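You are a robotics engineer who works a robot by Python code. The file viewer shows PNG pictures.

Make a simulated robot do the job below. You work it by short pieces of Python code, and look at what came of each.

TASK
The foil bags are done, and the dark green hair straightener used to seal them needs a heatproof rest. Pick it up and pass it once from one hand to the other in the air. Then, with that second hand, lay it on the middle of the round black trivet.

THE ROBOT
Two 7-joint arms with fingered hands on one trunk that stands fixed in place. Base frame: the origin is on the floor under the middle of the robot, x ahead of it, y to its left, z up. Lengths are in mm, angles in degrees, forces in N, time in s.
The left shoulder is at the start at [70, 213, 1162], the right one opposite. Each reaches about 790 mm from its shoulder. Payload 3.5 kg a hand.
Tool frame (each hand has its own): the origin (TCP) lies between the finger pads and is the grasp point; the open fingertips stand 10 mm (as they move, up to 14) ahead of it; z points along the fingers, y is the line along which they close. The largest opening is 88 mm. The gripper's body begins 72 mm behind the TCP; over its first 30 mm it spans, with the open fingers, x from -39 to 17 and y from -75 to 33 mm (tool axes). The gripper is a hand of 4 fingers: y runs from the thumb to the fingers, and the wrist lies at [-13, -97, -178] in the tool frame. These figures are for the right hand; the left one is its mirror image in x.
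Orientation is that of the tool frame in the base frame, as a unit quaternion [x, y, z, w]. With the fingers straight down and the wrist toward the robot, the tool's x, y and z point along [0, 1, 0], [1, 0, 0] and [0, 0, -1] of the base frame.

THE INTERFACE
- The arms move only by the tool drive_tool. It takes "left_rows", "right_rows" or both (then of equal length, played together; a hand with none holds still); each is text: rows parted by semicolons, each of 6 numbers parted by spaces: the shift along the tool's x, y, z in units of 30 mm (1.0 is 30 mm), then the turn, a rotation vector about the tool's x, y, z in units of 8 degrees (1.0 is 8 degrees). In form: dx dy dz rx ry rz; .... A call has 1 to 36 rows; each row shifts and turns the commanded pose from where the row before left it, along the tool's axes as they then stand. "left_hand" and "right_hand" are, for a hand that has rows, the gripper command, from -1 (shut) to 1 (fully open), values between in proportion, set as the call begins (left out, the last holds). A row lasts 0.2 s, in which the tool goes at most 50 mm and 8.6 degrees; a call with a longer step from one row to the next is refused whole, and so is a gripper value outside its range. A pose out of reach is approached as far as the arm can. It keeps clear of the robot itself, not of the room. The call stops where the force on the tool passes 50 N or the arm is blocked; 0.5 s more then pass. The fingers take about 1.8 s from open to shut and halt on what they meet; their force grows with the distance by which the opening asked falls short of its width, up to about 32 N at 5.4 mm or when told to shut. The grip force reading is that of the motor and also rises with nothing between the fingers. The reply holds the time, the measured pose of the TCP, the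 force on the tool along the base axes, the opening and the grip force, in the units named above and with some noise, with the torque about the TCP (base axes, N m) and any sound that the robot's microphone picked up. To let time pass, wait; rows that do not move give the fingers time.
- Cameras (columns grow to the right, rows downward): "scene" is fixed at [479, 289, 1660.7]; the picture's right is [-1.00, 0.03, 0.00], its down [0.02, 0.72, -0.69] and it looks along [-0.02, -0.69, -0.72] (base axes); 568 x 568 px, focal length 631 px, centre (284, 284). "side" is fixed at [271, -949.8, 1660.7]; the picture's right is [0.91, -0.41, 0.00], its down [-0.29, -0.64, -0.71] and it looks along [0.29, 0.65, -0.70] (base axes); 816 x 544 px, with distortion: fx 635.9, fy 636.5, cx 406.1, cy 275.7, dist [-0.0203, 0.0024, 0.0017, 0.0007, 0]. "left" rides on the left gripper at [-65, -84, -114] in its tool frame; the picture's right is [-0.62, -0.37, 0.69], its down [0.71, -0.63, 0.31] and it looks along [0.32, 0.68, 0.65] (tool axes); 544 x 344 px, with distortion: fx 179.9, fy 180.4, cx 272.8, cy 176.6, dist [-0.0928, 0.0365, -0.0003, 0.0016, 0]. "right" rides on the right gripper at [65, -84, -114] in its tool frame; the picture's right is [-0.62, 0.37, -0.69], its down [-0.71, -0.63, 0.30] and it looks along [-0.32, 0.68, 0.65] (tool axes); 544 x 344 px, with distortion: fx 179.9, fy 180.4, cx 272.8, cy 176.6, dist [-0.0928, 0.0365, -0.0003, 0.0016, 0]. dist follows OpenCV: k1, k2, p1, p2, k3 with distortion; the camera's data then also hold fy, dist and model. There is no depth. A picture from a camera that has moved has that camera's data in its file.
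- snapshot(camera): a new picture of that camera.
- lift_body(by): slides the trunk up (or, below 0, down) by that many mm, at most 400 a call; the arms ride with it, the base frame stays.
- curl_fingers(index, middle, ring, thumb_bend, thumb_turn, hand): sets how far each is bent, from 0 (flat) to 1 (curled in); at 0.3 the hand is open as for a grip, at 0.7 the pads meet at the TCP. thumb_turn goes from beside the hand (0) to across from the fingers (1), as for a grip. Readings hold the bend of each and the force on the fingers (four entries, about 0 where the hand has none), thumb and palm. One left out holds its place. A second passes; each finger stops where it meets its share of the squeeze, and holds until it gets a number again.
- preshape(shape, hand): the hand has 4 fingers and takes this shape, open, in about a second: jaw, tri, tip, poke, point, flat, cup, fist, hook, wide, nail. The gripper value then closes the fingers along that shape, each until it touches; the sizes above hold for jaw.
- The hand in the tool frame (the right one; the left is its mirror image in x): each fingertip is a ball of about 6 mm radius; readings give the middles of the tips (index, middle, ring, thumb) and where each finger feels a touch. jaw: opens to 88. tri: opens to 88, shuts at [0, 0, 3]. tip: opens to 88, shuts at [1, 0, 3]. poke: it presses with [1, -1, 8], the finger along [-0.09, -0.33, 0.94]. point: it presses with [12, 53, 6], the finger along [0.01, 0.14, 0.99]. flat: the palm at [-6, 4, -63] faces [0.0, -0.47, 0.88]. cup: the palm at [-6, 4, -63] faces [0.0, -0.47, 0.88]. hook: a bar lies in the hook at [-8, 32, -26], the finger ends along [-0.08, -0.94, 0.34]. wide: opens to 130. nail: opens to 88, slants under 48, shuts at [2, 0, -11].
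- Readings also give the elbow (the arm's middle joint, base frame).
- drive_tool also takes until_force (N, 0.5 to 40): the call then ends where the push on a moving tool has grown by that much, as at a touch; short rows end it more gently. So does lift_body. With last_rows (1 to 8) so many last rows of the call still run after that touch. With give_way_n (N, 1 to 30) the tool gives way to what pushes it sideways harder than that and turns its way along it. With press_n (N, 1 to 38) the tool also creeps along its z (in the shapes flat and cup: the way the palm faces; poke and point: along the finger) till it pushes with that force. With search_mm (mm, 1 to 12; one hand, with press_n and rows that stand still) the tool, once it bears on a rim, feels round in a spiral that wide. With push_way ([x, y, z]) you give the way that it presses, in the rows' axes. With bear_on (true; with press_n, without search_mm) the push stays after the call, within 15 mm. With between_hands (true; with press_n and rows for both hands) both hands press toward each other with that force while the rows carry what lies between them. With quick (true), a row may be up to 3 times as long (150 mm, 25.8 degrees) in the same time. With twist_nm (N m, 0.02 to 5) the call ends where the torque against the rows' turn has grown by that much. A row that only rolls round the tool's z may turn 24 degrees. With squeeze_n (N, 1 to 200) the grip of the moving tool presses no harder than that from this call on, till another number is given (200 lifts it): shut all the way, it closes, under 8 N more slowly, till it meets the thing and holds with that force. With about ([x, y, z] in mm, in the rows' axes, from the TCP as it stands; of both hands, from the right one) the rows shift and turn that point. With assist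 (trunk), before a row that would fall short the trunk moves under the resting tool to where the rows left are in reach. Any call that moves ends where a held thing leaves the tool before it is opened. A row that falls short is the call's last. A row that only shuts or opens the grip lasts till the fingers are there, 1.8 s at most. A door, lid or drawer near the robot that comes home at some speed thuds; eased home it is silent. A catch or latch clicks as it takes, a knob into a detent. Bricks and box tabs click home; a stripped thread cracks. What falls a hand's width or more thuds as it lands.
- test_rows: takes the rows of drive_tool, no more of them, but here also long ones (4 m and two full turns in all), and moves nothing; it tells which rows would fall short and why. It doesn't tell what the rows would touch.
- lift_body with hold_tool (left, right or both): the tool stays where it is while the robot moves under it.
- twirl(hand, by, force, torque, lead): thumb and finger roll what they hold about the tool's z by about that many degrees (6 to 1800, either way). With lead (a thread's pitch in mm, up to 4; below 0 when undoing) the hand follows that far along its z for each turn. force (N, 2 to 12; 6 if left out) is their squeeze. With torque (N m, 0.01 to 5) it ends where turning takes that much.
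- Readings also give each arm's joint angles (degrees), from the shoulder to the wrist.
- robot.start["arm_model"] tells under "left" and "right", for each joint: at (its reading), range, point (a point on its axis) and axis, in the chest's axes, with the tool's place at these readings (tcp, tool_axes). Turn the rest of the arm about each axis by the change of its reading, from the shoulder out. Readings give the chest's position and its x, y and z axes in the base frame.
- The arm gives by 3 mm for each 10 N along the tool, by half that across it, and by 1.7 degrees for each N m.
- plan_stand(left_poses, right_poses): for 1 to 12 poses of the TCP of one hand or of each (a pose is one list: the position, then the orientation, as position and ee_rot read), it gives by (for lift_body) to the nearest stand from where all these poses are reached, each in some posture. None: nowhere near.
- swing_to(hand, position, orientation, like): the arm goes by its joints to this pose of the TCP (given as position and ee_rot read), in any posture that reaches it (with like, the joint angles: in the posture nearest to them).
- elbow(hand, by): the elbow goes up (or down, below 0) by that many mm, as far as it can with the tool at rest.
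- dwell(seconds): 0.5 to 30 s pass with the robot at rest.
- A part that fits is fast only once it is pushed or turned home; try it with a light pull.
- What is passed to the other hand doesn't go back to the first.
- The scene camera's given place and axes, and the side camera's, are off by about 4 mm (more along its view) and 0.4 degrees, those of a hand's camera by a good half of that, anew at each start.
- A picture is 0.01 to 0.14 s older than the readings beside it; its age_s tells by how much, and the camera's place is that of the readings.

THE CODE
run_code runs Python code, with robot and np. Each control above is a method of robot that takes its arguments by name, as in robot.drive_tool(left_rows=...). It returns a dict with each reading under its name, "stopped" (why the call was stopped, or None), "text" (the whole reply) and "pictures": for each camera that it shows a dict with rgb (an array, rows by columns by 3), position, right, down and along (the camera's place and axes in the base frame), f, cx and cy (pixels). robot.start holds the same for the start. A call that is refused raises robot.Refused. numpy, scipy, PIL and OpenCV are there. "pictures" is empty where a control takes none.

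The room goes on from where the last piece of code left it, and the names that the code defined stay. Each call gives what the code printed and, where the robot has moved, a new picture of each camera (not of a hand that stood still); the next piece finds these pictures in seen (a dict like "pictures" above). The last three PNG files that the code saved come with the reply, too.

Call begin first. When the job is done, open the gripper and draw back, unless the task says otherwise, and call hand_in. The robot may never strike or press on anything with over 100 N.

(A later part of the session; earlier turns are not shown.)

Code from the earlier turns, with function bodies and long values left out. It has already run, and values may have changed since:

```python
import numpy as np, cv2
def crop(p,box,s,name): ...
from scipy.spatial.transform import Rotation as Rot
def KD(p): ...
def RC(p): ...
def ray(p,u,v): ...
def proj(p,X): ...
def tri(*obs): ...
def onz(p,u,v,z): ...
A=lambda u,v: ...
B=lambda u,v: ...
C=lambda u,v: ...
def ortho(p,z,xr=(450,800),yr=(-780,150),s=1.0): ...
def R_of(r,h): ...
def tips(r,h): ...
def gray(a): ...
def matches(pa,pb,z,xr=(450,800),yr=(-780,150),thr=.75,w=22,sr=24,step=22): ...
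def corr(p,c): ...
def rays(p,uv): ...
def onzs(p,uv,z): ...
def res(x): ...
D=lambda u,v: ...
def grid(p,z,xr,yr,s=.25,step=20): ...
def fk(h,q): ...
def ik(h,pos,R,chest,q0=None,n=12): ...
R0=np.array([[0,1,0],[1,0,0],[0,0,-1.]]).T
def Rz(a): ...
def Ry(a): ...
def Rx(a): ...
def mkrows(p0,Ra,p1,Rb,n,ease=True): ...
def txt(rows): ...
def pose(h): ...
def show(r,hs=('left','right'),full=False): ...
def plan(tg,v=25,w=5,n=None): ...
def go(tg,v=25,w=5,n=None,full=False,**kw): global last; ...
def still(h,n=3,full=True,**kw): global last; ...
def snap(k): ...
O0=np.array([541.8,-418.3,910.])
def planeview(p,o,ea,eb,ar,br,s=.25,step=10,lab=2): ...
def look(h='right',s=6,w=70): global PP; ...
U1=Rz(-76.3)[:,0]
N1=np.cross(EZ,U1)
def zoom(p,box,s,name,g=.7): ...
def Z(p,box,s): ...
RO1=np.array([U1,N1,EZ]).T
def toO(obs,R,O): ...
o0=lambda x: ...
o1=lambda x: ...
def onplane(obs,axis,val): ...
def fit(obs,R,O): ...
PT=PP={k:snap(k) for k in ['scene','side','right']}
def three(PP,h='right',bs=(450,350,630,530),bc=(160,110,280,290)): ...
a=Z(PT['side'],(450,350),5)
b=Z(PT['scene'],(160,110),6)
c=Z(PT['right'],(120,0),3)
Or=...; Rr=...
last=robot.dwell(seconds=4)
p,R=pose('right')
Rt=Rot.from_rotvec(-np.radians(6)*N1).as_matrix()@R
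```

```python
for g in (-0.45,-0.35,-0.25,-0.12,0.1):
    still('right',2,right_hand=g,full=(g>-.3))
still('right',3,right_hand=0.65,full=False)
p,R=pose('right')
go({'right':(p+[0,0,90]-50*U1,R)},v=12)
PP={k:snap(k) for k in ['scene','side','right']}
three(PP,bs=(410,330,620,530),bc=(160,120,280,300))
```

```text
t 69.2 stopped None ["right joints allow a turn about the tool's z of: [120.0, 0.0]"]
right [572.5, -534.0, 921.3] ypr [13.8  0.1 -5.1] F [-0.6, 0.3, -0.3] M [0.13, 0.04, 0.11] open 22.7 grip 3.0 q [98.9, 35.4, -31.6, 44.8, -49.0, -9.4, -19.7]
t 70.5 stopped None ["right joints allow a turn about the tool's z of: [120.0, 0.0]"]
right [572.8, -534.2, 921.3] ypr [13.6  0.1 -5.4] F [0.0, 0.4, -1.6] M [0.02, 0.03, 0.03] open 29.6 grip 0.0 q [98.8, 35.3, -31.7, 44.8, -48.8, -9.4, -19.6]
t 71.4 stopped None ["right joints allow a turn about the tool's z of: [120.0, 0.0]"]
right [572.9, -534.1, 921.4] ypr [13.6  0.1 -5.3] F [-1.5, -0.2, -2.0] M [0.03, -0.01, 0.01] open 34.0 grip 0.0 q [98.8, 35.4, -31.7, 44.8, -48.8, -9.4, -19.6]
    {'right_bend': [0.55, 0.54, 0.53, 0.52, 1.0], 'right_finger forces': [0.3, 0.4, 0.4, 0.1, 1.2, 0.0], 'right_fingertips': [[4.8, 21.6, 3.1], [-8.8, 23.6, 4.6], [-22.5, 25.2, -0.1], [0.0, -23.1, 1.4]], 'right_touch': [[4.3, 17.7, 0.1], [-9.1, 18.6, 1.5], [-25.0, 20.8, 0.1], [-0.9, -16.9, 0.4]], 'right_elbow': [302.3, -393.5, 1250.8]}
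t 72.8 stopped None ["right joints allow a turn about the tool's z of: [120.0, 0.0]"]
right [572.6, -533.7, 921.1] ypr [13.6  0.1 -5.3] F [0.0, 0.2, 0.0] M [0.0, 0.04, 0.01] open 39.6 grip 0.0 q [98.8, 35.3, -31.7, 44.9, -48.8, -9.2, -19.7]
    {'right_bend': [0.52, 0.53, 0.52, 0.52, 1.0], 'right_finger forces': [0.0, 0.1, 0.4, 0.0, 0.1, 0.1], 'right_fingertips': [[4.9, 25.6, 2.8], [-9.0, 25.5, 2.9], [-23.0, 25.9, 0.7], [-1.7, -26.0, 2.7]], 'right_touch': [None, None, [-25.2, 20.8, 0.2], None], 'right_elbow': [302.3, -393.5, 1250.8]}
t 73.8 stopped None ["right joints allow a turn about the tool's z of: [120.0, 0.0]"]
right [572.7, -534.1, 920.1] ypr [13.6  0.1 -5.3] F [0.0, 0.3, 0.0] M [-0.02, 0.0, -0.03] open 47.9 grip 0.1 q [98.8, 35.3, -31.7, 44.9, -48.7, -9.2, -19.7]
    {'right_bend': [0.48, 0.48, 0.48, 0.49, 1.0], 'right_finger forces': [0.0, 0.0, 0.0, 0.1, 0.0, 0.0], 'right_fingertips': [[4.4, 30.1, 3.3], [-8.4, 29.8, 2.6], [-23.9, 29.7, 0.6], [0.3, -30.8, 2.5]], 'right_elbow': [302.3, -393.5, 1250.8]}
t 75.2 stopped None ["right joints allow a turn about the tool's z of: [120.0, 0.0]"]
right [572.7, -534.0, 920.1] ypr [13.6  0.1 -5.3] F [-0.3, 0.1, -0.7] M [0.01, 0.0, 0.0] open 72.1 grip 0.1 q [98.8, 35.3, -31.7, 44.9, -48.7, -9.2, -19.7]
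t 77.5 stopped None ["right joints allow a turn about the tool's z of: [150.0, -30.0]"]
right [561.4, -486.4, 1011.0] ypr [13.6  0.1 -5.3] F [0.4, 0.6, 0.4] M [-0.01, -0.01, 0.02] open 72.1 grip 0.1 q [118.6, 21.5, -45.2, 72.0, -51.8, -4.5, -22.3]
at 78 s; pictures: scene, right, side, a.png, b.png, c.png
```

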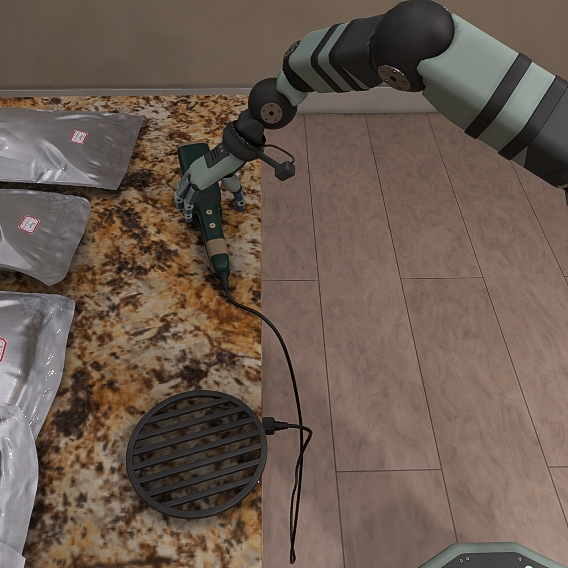

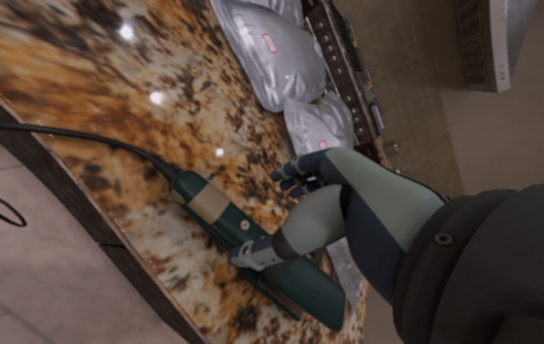

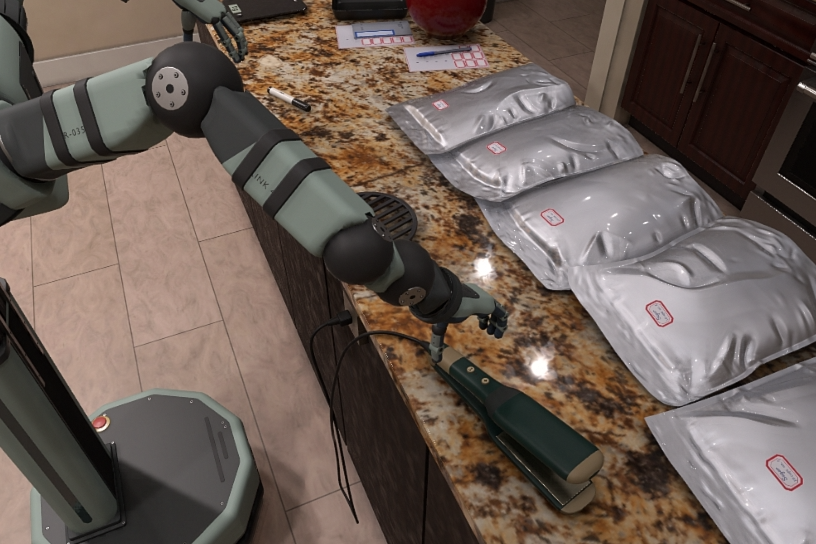

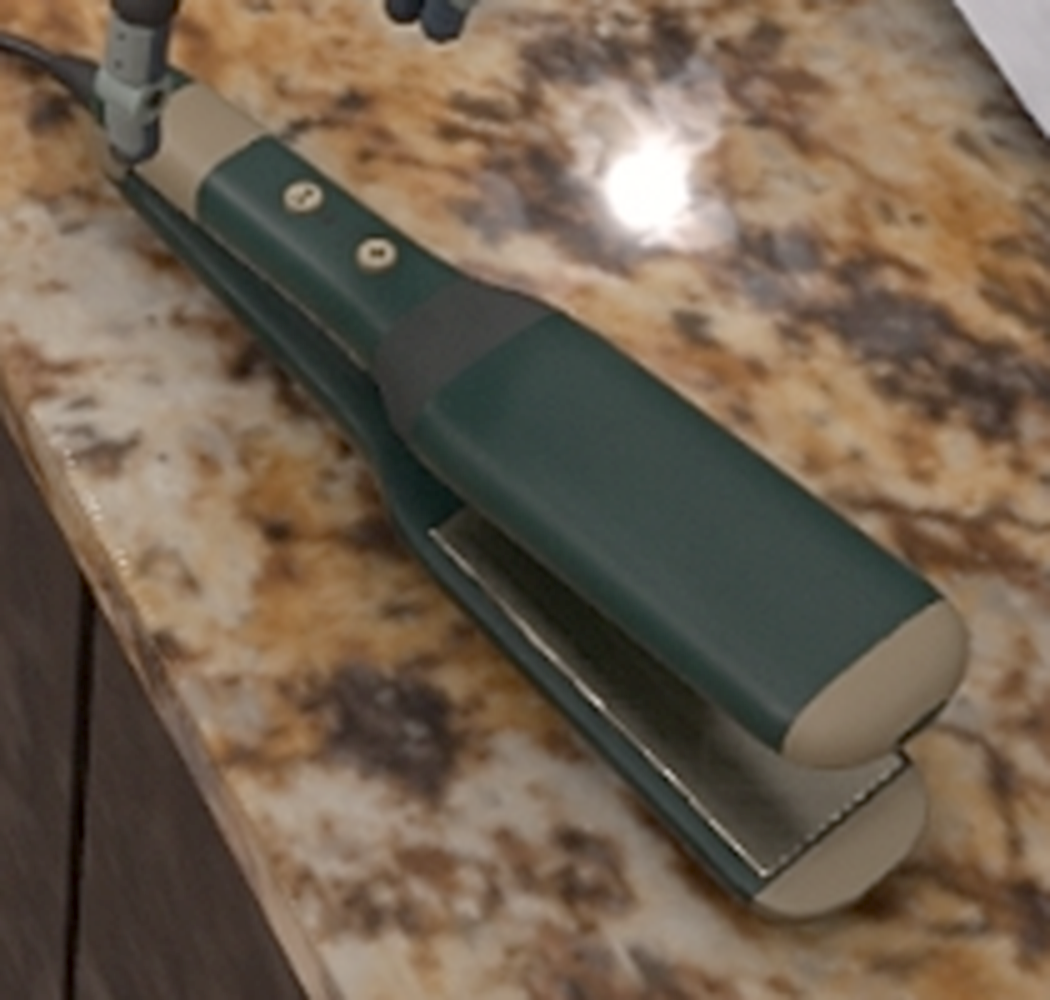

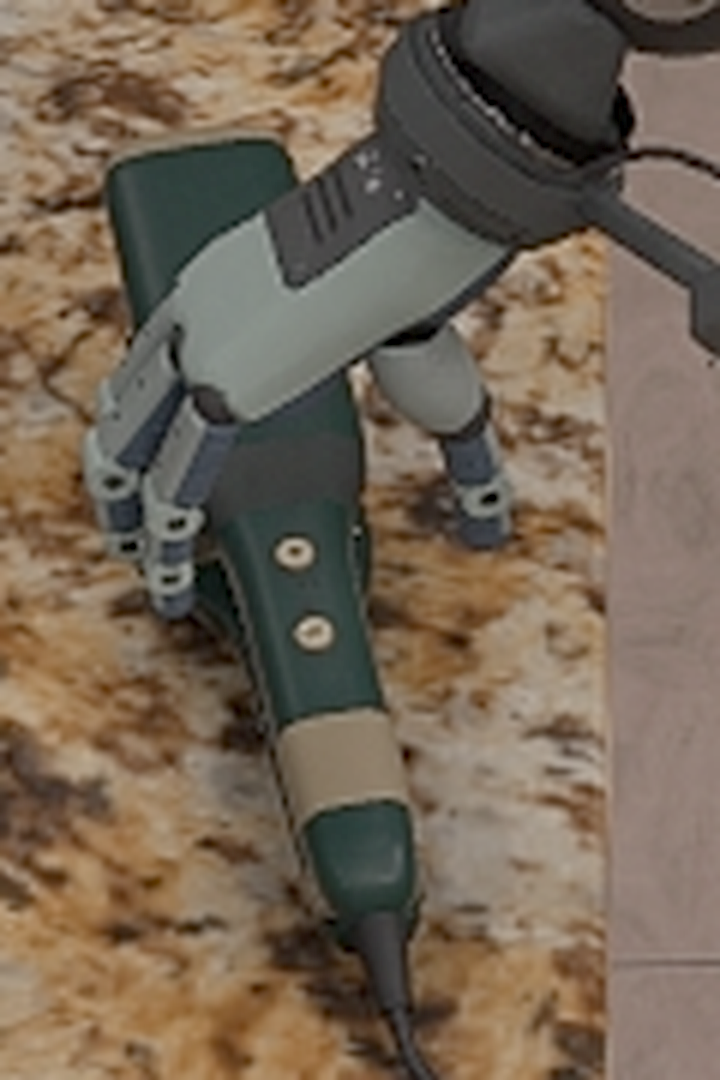

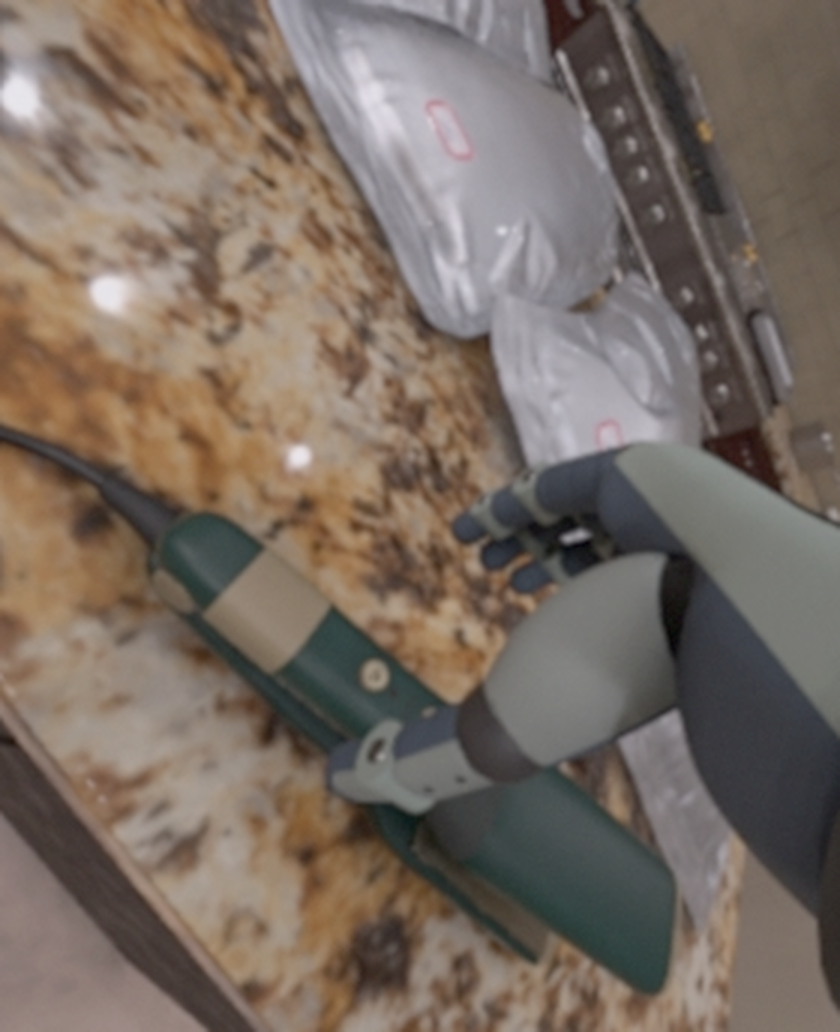

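```python
a=Z(PP['side'],(410,330),5); b=Z(PP['scene'],(160,120),6); c=Z(PP['right'],(120,0),3)
Rr,Or=fit([('pw',b(313,633)),('plus',b(294,552)),('pw',a(302,196)),('plus',a(374,253)),('pw',c(373,675)),('band0R',c(202,616)),('band1R',c(271,673)),('hingeR',c(173,591)),('pl0R',a(432,533)),('pl1R',a(764,874)),('utipR',a(782,750)),('ltipR',a(752,903))],RO1,O0)
def flat(Rr,Or):
    hd=np.degrees(np.arctan2(Rr[1,0],Rr[0,0])); X=Or+Rr@[100,0,55]; R=Rz(hd); o=X-R@[100,0,55]; o[2]=910; return R,o
def grasp(Ro,Oo,h,s,n,hh,tilt,roll=0,yaw=0):
    Rg=Ry(-tilt)@Rx(roll)@Rz((90 if h=='right' else -90)+yaw)@R0
    return Oo+Ro@[s,n,hh],Ro@Rg
Ro,Oo=flat(Rr,Or); print(Oo)
gp,gR=grasp(Ro,Oo,'right',118,1.5,40,5); print(gp,gR[:,2])
go({'right':(gp+[0,0,55],gR)},v=12)
go({'right':(gp,gR)},v=8,until_force=3)
go({'right':(gp,gR)},v=2,until_force=3)
print(Ro.T@(pose('right')[0]-Oo))
still('right',8,right_hand=-1,squeeze_n=8)
look()
```

```text
res [ 0.8 -0.2  0.8 -0.2  0.   0.5  0.3  0.5  0.6 -0.3 -0.5 -0.7  0.1 -0.3 -0.1 -0.3 -0.5  0.3  0.1  0.8  0.1 -0.4  0.5 -0.2]
origin [ 547.5 -422.6  909.9] ypr [-77.1   0.1   0.1]
[ 547.4 -422.7  910. ]
[ 575.2 -537.4  950. ] [ 0.  -0.1 -1. ]
t 79.0 stopped None ["right joints allow a turn about the tool's z of: [130.0, -10.0]"]
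right [574.9, -536.4, 1004.2] ypr [13.2  0.2 -5.3] F [-1.0, -0.9, 0.1] M [-0.01, 0.03, -0.02] open 72.1 grip 0.1 q [111.7, 32.6, -39.8, 50.8, -52.3, -13.9, -17.4]
t 81.6 stopped None ["right joints allow a turn about the tool's z of: [130.0, -10.0]"]
right [574.8, -536.7, 951.6] ypr [12.6  0.1 -4.8] F [0.2, 0.3, 0.0] M [-0.01, -0.03, -0.03] open 72.1 grip 0.0 q [102.7, 34.9, -34.2, 46.1, -50.0, -11.1, -17.8]
t 82.3 stopped None ["right joints allow a turn about the tool's z of: [130.0, -10.0]"]
right [575.1, -538.6, 948.0] ypr [13.3 -0.3 -4.9] F [0.0, 0.1, -0.9] M [0.01, 0.01, -0.04] open 72.1 grip 0.0 q [102.0, 35.6, -33.6, 45.0, -50.4, -11.0, -18.1]
[119.1   1.2  38. ]
t 86.7 stopped None ["right joints allow a turn about the tool's z of: [130.0, -10.0]"]
right [575.6, -538.2, 948.0] ypr [13.3 -0.3 -4.9] F [-0.1, -1.0, -0.7] M [0.0, 0.03, 0.02] open 20.8 grip 8.1 q [102.1, 35.4, -33.7, 45.1, -50.3, -11.0, -18.1]
    {'right_bend': [0.63, 0.68, 0.59, 0.57, 1.0], 'right_finger forces': [4.7, 1.8, 0.5, 0.1, 7.3, 0.0], 'right_fingertips': [[4.7, 14.1, 2.5], [-9.1, 9.4, 2.4], [-23.7, 18.8, -0.3], [-0.2, -19.3, 2.9]], 'right_touch': [[5.7, 16.3, -5.7], [-9.5, 16.0, -6.9], [-23.8, 21.5, -9.0], [-0.1, -19.3, -7.6]], 'right_elbow': [300.9, -397.8, 1267.0]}
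at 87 s; pictures: scene, right, side, a.png, b.png
```

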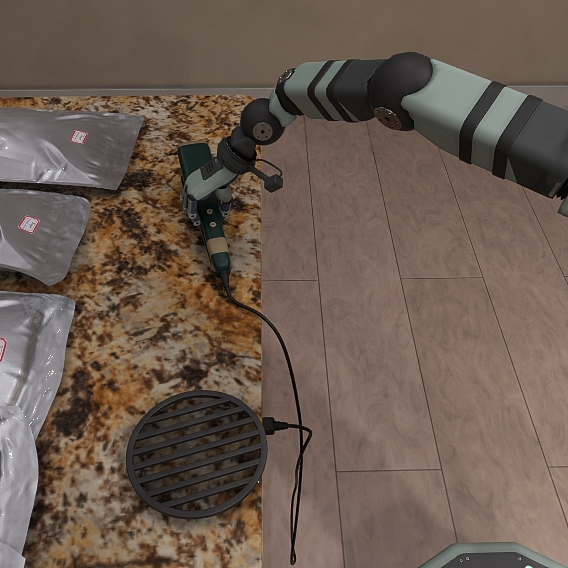

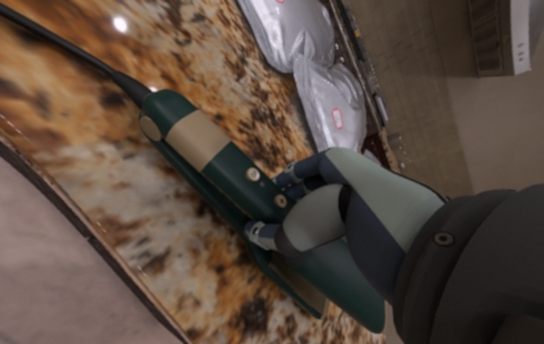

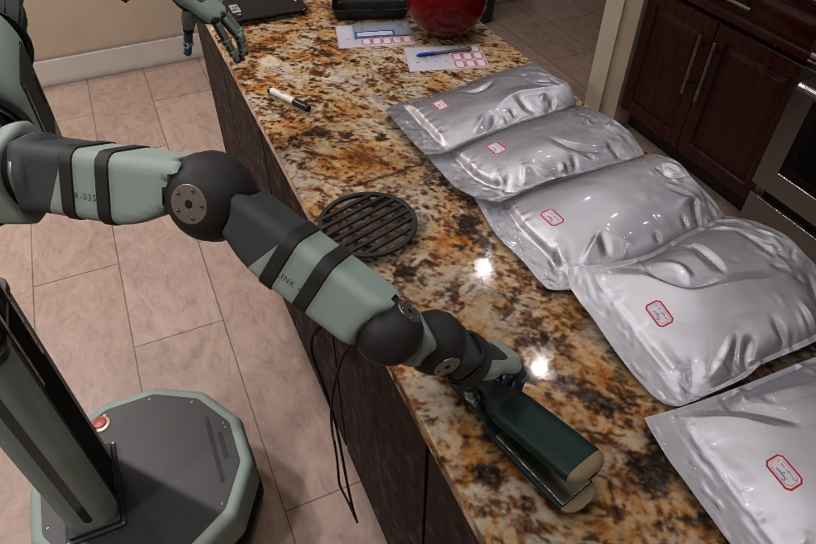

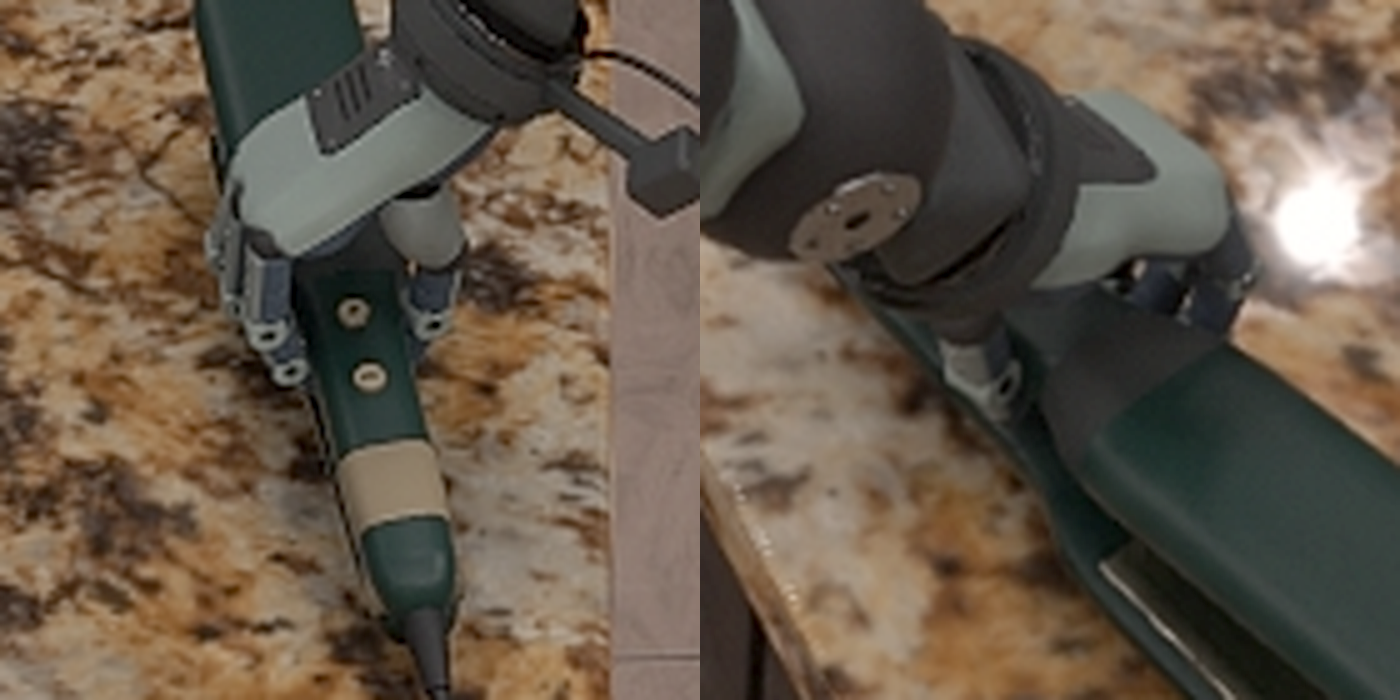

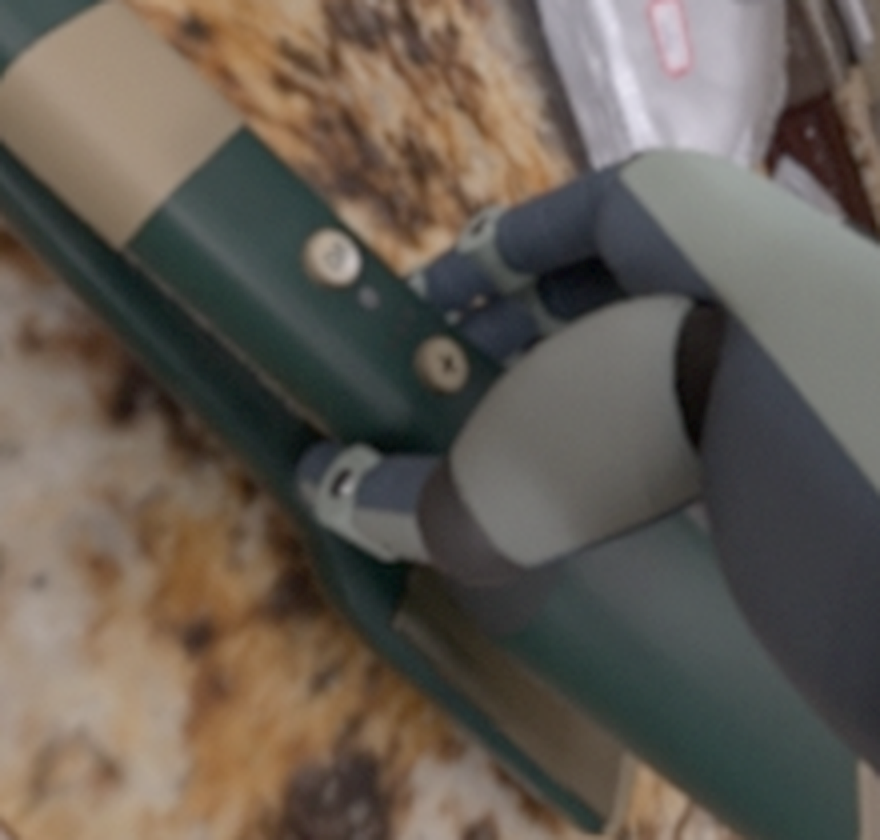

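```python
still('right',4,right_hand=-1,squeeze_n=200)
p,R=pose('right')
go({'right':(p+[0,0,25],R)},v=2.5,full=True)
last=robot.dwell(seconds=3); show(last,('right',),True)
PP={k:snap(k) for k in ['scene','side','right']}
three(PP,bs=(410,330,620,530),bc=(160,110,280,290))
```

```text
t 87.6 stopped None ["right joints allow a turn about the tool's z of: [130.0, -10.0]"]
right [576.8, -539.1, 948.9] ypr [13.4 -0.3 -4.9] F [-0.6, 0.0, 0.1] M [-0.01, -0.03, 0.11] open 16.4 grip 32.0 q [102.0, 35.5, -33.6, 45.0, -50.4, -11.0, -18.2]
    {'right_bend': [0.66, 0.7, 0.61, 0.6, 1.0], 'right_finger forces': [19.5, 10.1, 4.4, 0.0, 32.5, 0.0], 'right_fingertips': [[5.8, 12.2, 1.5], [-9.9, 6.8, 2.8], [-22.5, 15.6, -0.2], [1.0, -16.1, 1.4]], 'right_touch': [[8.1, 18.3, -9.9], [-12.3, 18.0, -9.6], [-26.0, 24.5, -13.3], [-0.2, -18.8, -9.9]], 'right_elbow': [300.9, -397.8, 1267.0]}
t 90.0 stopped None ["right joints allow a turn about the tool's z of: [130.0, -10.0]"]
right [577.2, -537.4, 975.1] ypr [13.4 -0.1 -5. ] F [0.3, -0.3, -3.6] M [0.08, -0.03, 0.0] open 16.3 grip 32.0 q [106.8, 34.3, -36.5, 48.2, -51.2, -12.3, -18.1]
    {'right_bend': [0.67, 0.7, 0.63, 0.6, 1.0], 'right_finger forces': [20.2, 10.7, 4.9, 0.0, 34.5, 0.1], 'right_fingertips': [[7.0, 11.3, 2.3], [-9.9, 6.8, 2.8], [-22.7, 14.8, -0.7], [0.6, -15.5, 1.2]], 'right_touch': [[7.1, 18.0, -10.3], [-12.0, 17.8, -8.7], [-24.1, 23.7, -13.7], [1.0, -17.9, -9.5]], 'right_elbow': [303.6, -391.4, 1285.5]}
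t 93.0 stopped None []
right [577.3, -537.4, 975.0] ypr [13.4 -0.1 -5. ] F [0.2, 0.2, -3.9] M [0.05, 0.02, 0.0] open 16.0 grip 31.9 q [106.8, 34.3, -36.5, 48.2, -51.2, -12.3, -18.1]
    {'right_bend': [0.67, 0.7, 0.62, 0.6, 1.0], 'right_finger forces': [20.0, 7.4, 5.6, 0.1, 33.3, 0.0], 'right_fingertips': [[6.6, 11.5, 1.9], [-9.9, 6.9, 1.7], [-21.8, 16.3, -1.1], [0.6, -15.5, 1.2]], 'right_touch': [[8.0, 18.3, -12.1], [-10.2, 17.6, -10.3], [-25.0, 24.2, -12.3], [1.2, -17.8, -10.3]], 'right_elbow': [299.8, -393.9, 1287.4]}
at 93 s; pictures: scene, right, side, a.png, b.png, c.png
```

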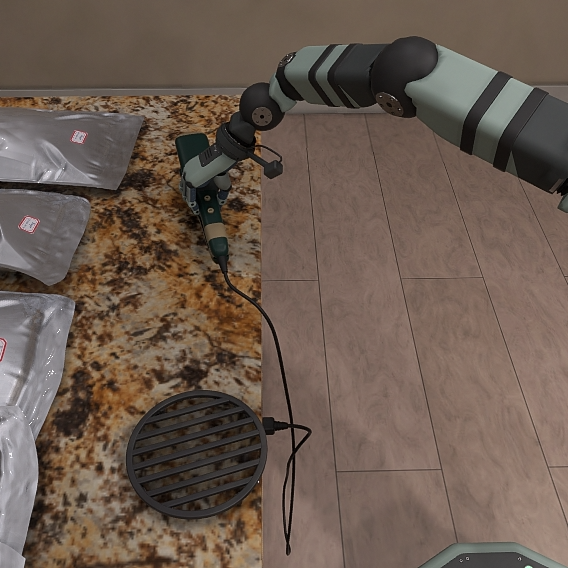

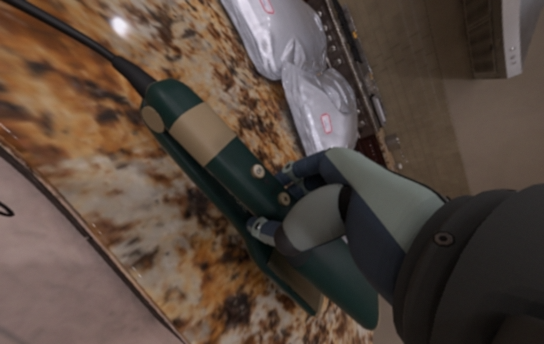

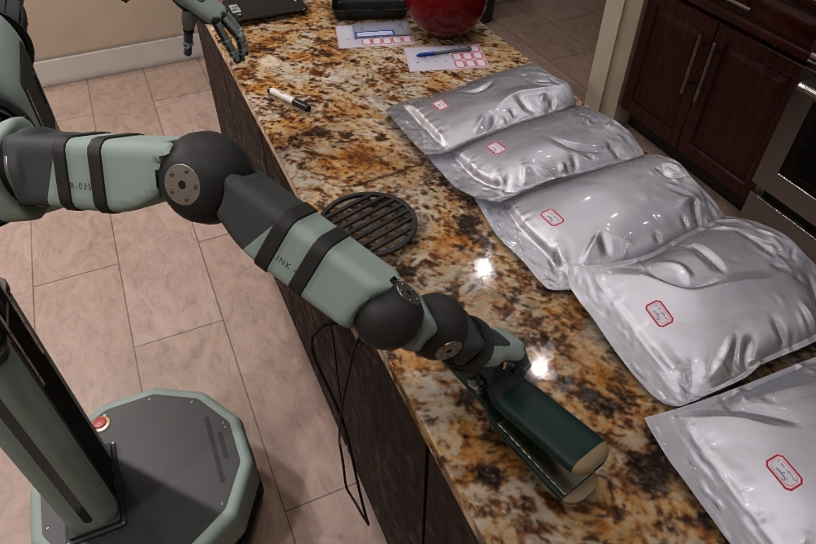

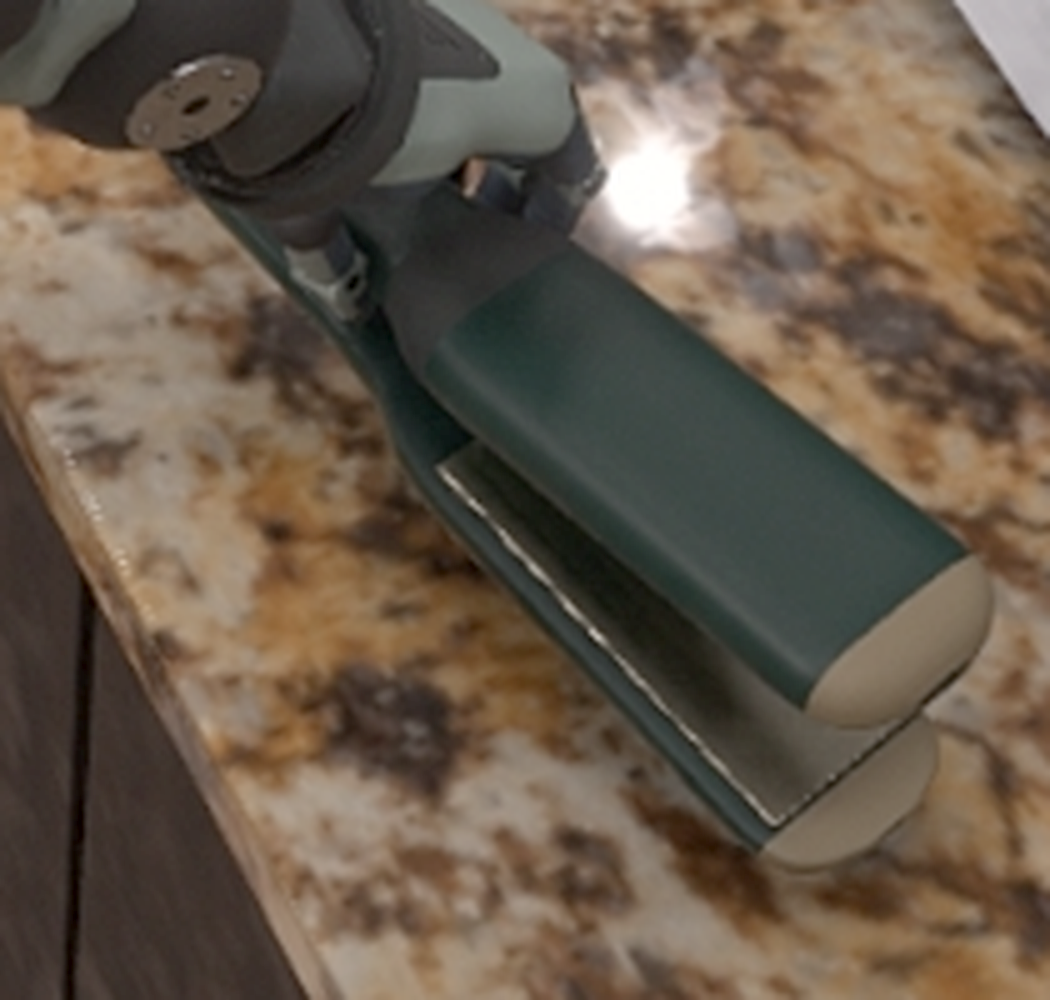

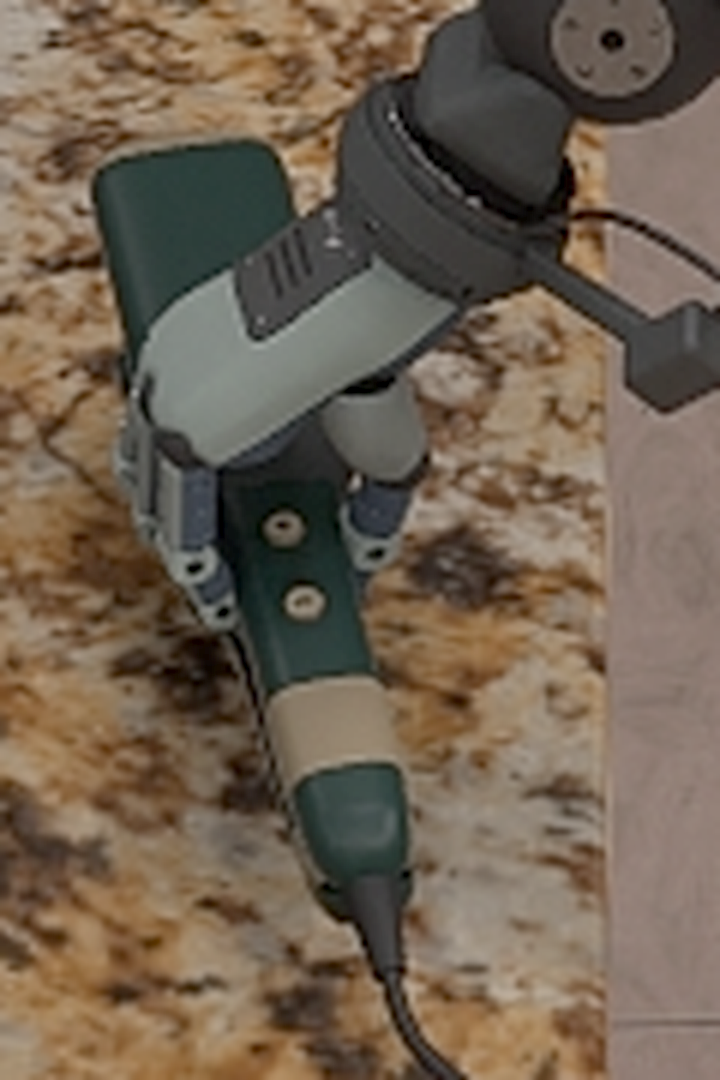

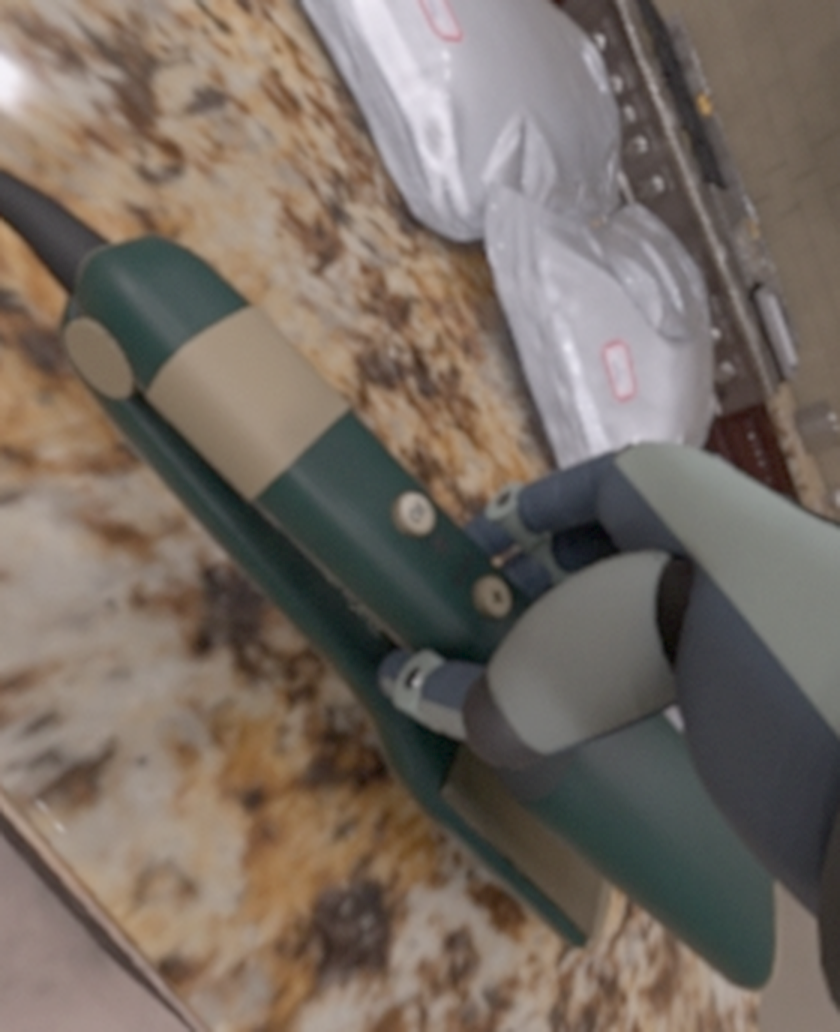

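```python
a=Z(PP['side'],(410,330),5); b=Z(PP['scene'],(160,110),6); c=Z(PP['right'],(120,0),3)
Rr,Or=fit([('pw',b(303,602)),('plus',b(284,526)),('pw',c(414,513)),('plus',c(492,597)),('band0R',c(143,390)),('band1R',c(253,501)),('hingeR',c(99,357)),('pl0R',a(438,467)),('pl1R',a(775,822)),('utipR',a(805,707)),('ltipR',a(758,851))],Rr,Or)
p,R=pose('right')
HOOK=(Rr.T@(p-Or),Rr.T@R); print('tcp in obj',HOOK[0],'tips',(tips(last,'right')-Or)@Rr)
hgt=min((Or+Rr@X)[2] for X in [(285,20,0),(285,-20,0),(40,0,0)])-910; print('lowest',hgt)
go({'right':(np.r_[p[:2],947],R)},v=2,until_force=5,full=True)
for g in (-0.55,-0.42,-0.25,0.0):
    still('right',2,right_hand=g,full=False)
still('right',3,right_hand=0.6,full=True)
p,R=pose('right')
go({'right':(p+[0,0,65]-50*U1,R)},v=12)
PP={k:snap(k) for k in ['scene','side','right']}
three(PP,bs=(410,330,620,530),bc=(160,120,280,300))
```

```text
res [ 0.6 -0.1  0.6 -0.2 -0.3 -0.1 -0.  -0.2 -0.1  1.   0.1 -1.   0.3 -0.3 -0.5 -0.  -0.4  0.7  0.3 -0.1  0.9 -0.1]
origin [ 546.9 -418.4  949. ] ypr [-76.8   4.2   0.4]
tcp in obj [120.6   2.6  34.9] tips [[114.3  14.1  32. ]
 [130.6   9.5  34.8]
 [141.9  19.   39.4]
 [120.2 -12.9  33.8]]
lowest 17.93265767382536
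t 96.1 stopped None ["right joints allow a turn about the tool's z of: [130.0, -10.0]"]
right [576.9, -538.3, 948.9] ypr [13.3 -0.1 -5.2] F [-0.7, 0.8, -1.0] M [0.0, 0.02, 0.07] open 16.1 grip 31.9 q [102.0, 35.3, -33.6, 45.2, -50.0, -11.0, -18.3]
    {'right_bend': [0.67, 0.7, 0.64, 0.6, 1.0], 'right_finger forces': [19.7, 7.3, 4.2, 0.1, 31.4, 0.1], 'right_fingertips': [[5.1, 11.3, 2.1], [-6.6, 6.8, 2.8], [-21.7, 14.8, -2.1], [0.6, -15.5, 1.2]], 'right_touch': [[6.9, 17.7, -10.6], [-6.5, 17.9, -10.2], [-25.0, 22.6, -12.3], [0.7, -18.5, -10.0]], 'right_elbow': [301.8, -395.4, 1263.9]}
t 97.0 stopped None ["right joints allow a turn about the tool's z of: [130.0, -10.0]"]
right [575.5, -538.1, 946.4] ypr [13.2 -0.1 -5.1] F [-0.5, 0.4, -3.1] M [0.04, 0.01, -0.02] open 21.2 grip 0.0 q [101.7, 35.3, -33.4, 45.1, -49.8, -10.9, -18.3]
t 98.0 stopped None ["right joints allow a turn about the tool's z of: [130.0, -10.0]"]
right [575.5, -538.0, 946.6] ypr [13.3 -0.1 -5.1] F [0.3, 0.9, -0.8] M [0.01, 0.03, 0.02] open 27.4 grip 0.0 q [101.7, 35.4, -33.4, 45.1, -49.9, -10.9, -18.3]
t 99.5 stopped None ["right joints allow a turn about the tool's z of: [130.0, -10.0]"]
right [576.7, -537.2, 947.0] ypr [13.3 -0.1 -5.1] F [-0.6, -0.4, -0.2] M [0.0, 0.02, -0.01] open 34.0 grip 0.0 q [101.8, 35.3, -33.4, 45.1, -49.8, -10.9, -18.3]
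t 100.5 stopped None ["right joints allow a turn about the tool's z of: [130.0, -10.0]"]
right [576.7, -537.3, 947.1] ypr [13.2 -0.1 -5.1] F [-0.6, 0.1, 0.5] M [0.0, -0.04, 0.01] open 42.2 grip 0.0 q [101.8, 35.3, -33.4, 45.1, -49.8, -10.9, -18.3]
t 101.9 stopped None ["right joints allow a turn about the tool's z of: [130.0, -10.0]"]
right [576.7, -537.3, 947.1] ypr [13.2 -0.1 -5.1] F [-0.7, -0.3, 0.6] M [-0.02, 0.01, -0.05] open 69.8 grip 0.0 q [101.8, 35.3, -33.4, 45.1, -49.8, -10.9, -18.3]
    {'right_bend': [0.39, 0.38, 0.38, 0.38, 0.99], 'right_finger forces': [0.0, 0.1, 0.0, 0.0, 0.1, 0.0], 'right_fingertips': [[4.6, 41.1, 3.2], [-8.5, 41.0, 3.4], [-24.2, 40.3, 0.1], [0.2, -41.9, 3.1]], 'right_elbow': [303.5, -397.6, 1265.5]}
t 103.9 stopped None ["right joints allow a turn about the tool's z of: [150.0, -30.0]"]
right [563.8, -489.9, 1012.4] ypr [13.3 -0.1 -5.3] F [1.1, 0.6, 0.4] M [-0.01, 0.01, 0.01] open 69.8 grip 0.1 q [118.8, 22.9, -43.9, 70.5, -50.9, -5.9, -22.1]
at 104 s; pictures: scene, right, side, a.png, b.png, c.png
```

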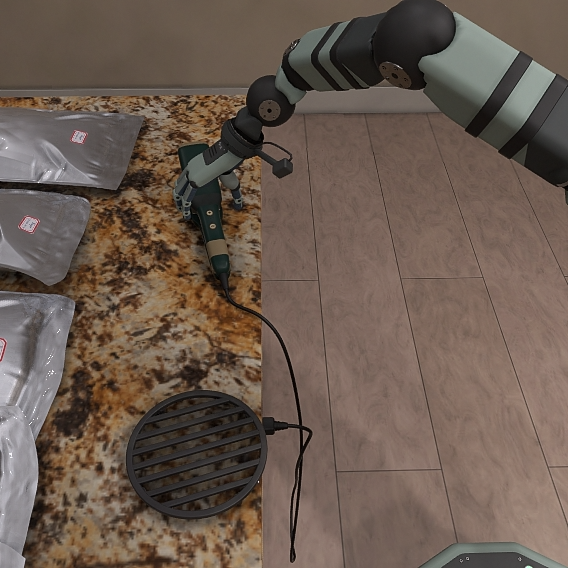

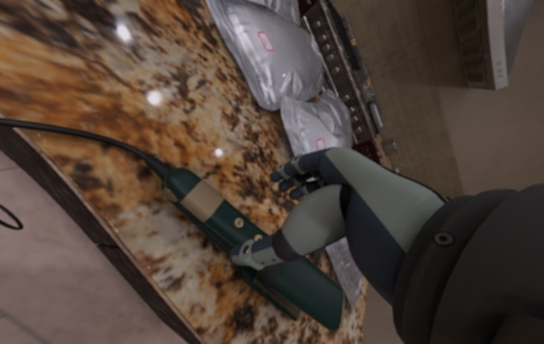

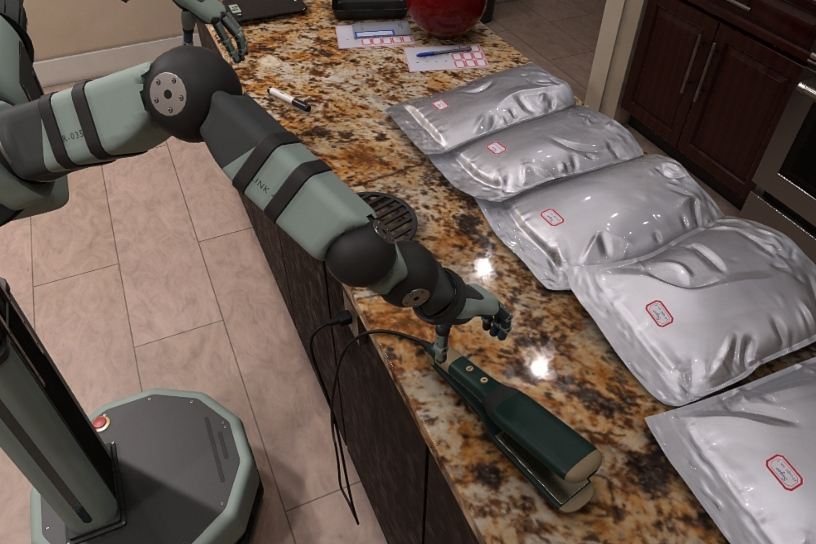

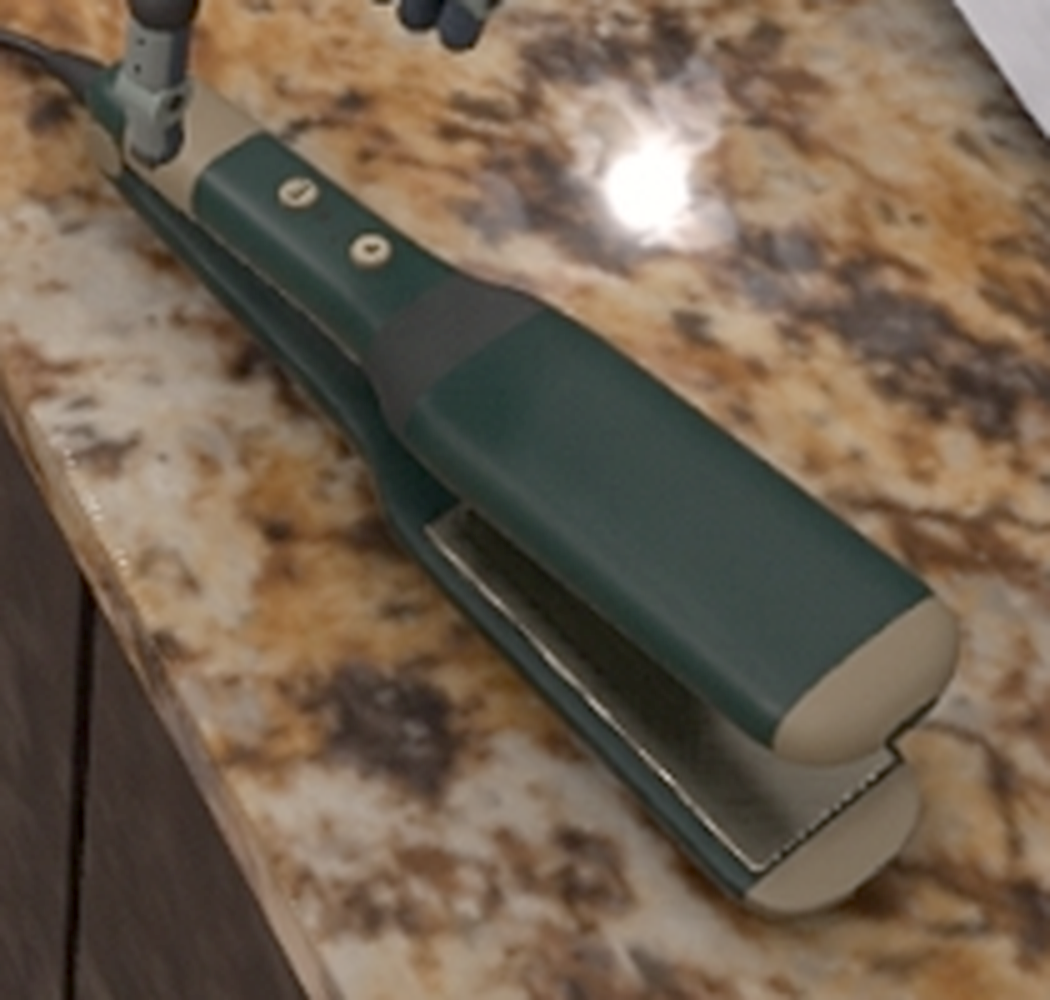

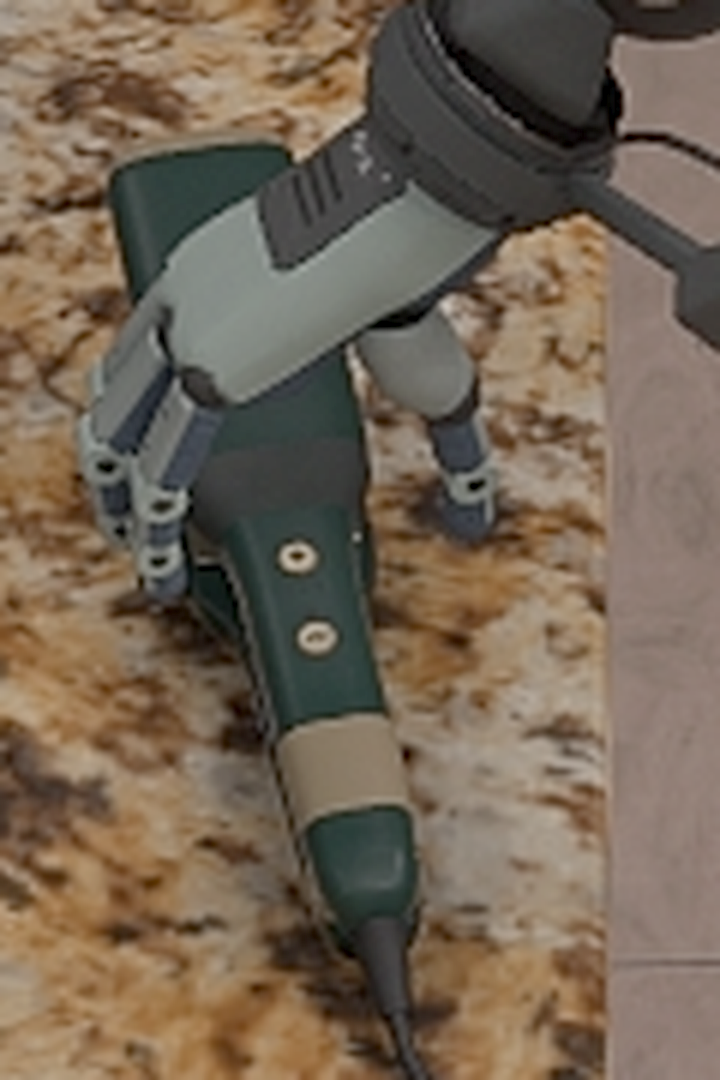

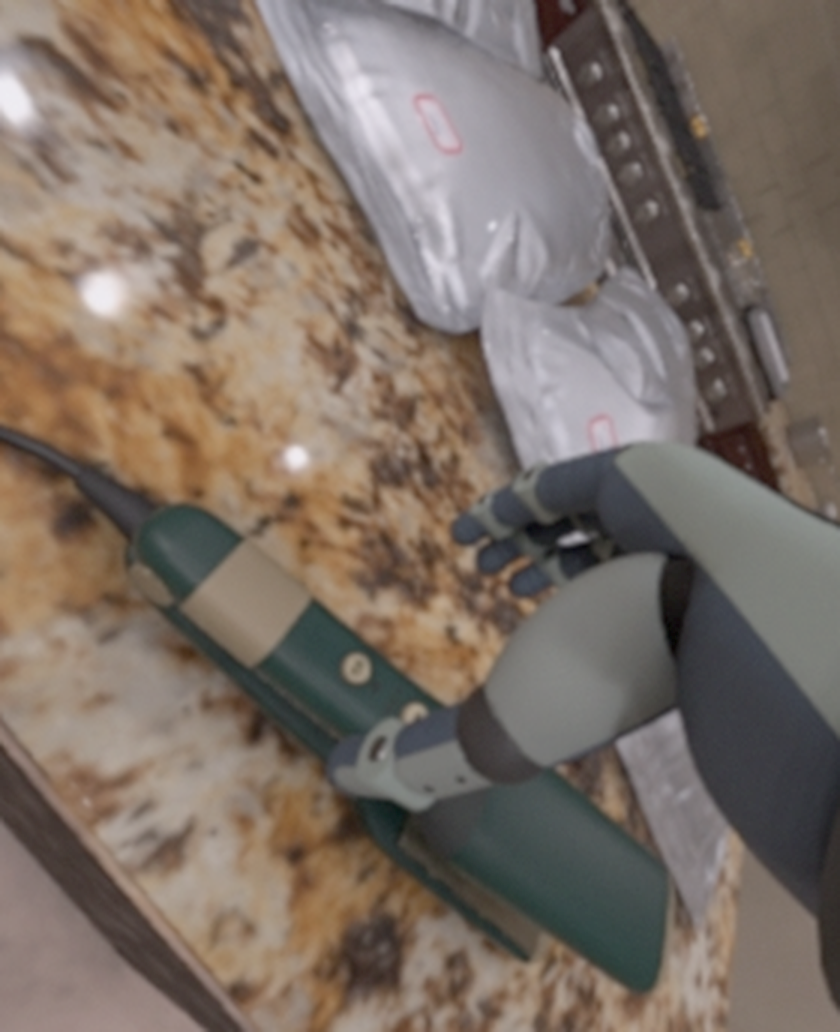

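```python
a=Z(PP['side'],(410,330),5); b=Z(PP['scene'],(160,120),6); c=Z(PP['right'],(120,0),3)
Rr,Or=fit([('pw',b(316,637)),('plus',b(297,556)),('pw',a(297,191)),('plus',a(370,249)),('pw',c(356,667)),('band0R',c(180,607)),('band1R',c(250,666)),('hingeR',c(150,583)),('pl0R',a(427,529)),('pl1R',a(756,868)),('utipR',a(774,747)),('ltipR',a(744,898))],RO1,O0)
Ro,Oo=flat(Rr,Or); print(Oo)
gp,gR=grasp(Ro,Oo,'right',76,1.5,12.5,12,roll=3); print(gp,gR)
go({'right':(gp+[0,0,70],gR)},v=12,right_hand=0.35)
go({'right':(gp+[0,0,8],gR)},v=8,until_force=3)
print(Ro.T@(pose('right')[0]-Oo))
go({'right':(gp,gR)},v=2,until_force=3)
print(Ro.T@(pose('right')[0]-Oo),(tips(last,'right')-Oo)@Ro)
```

```text
res [ 0.8  0.3  0.7  0.4 -0.5  0.6 -0.4  0.5  0.7 -0.2 -0.2 -0.2  0.9 -0.4  0.3 -0.2 -1.   0.1  0.   0.8  0.3 -0.3  0.4 -0.4]
origin [ 545.9 -419.6  910.6] ypr [-76.7   0.8   0.3]
[ 545.9 -420.4  910. ]
[ 564.8 -494.   922.5] [[-0.2  1.   0.1]
 [ 1.   0.2 -0.2]
 [-0.2  0.1 -1. ]]
t 104.7 stopped None ["right joints allow a turn about the tool's z of: [160.0, -40.0]"]
right [565.1, -492.6, 991.5] ypr [ 13.9  -2.9 -11.7] F [-0.4, -0.3, 0.0] M [0.04, -0.03, -0.04] open 50.9 grip 0.1 q [116.9, 20.1, -44.2, 76.9, -47.4, 5.2, -28.2]
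t 107.8 stopped None ["right joints allow a turn about the tool's z of: [140.0, -30.0]"]
right [563.5, -494.5, 930.9] ypr [ 13.9  -2.8 -12.1] F [-0.2, -0.5, -0.4] M [0.03, 0.01, 0.0] open 61.5 grip 0.1 q [107.9, 22.4, -39.2, 72.3, -44.5, 9.8, -28.6]
[76.2  0.2 20.9]
t 109.1 stopped None ["right joints allow a turn about the tool's z of: [140.0, -30.0]"]
right [566.9, -494.4, 923.1] ypr [ 13.7  -3.  -12.1] F [-0.6, 0.0, 1.0] M [0.04, 0.03, 0.02] open 61.5 grip 0.2 q [106.5, 22.8, -38.3, 71.1, -44.0, 10.1, -28.3]
[76.9  3.5 13.1] [[ 71.8  39.1  10.1]
 [ 85.6  38.7  13.9]
 [ 98.8  39.2  19.2]
 [ 77.5 -32.8   8.6]]
at 109 s; pictures: scene, right, side
```

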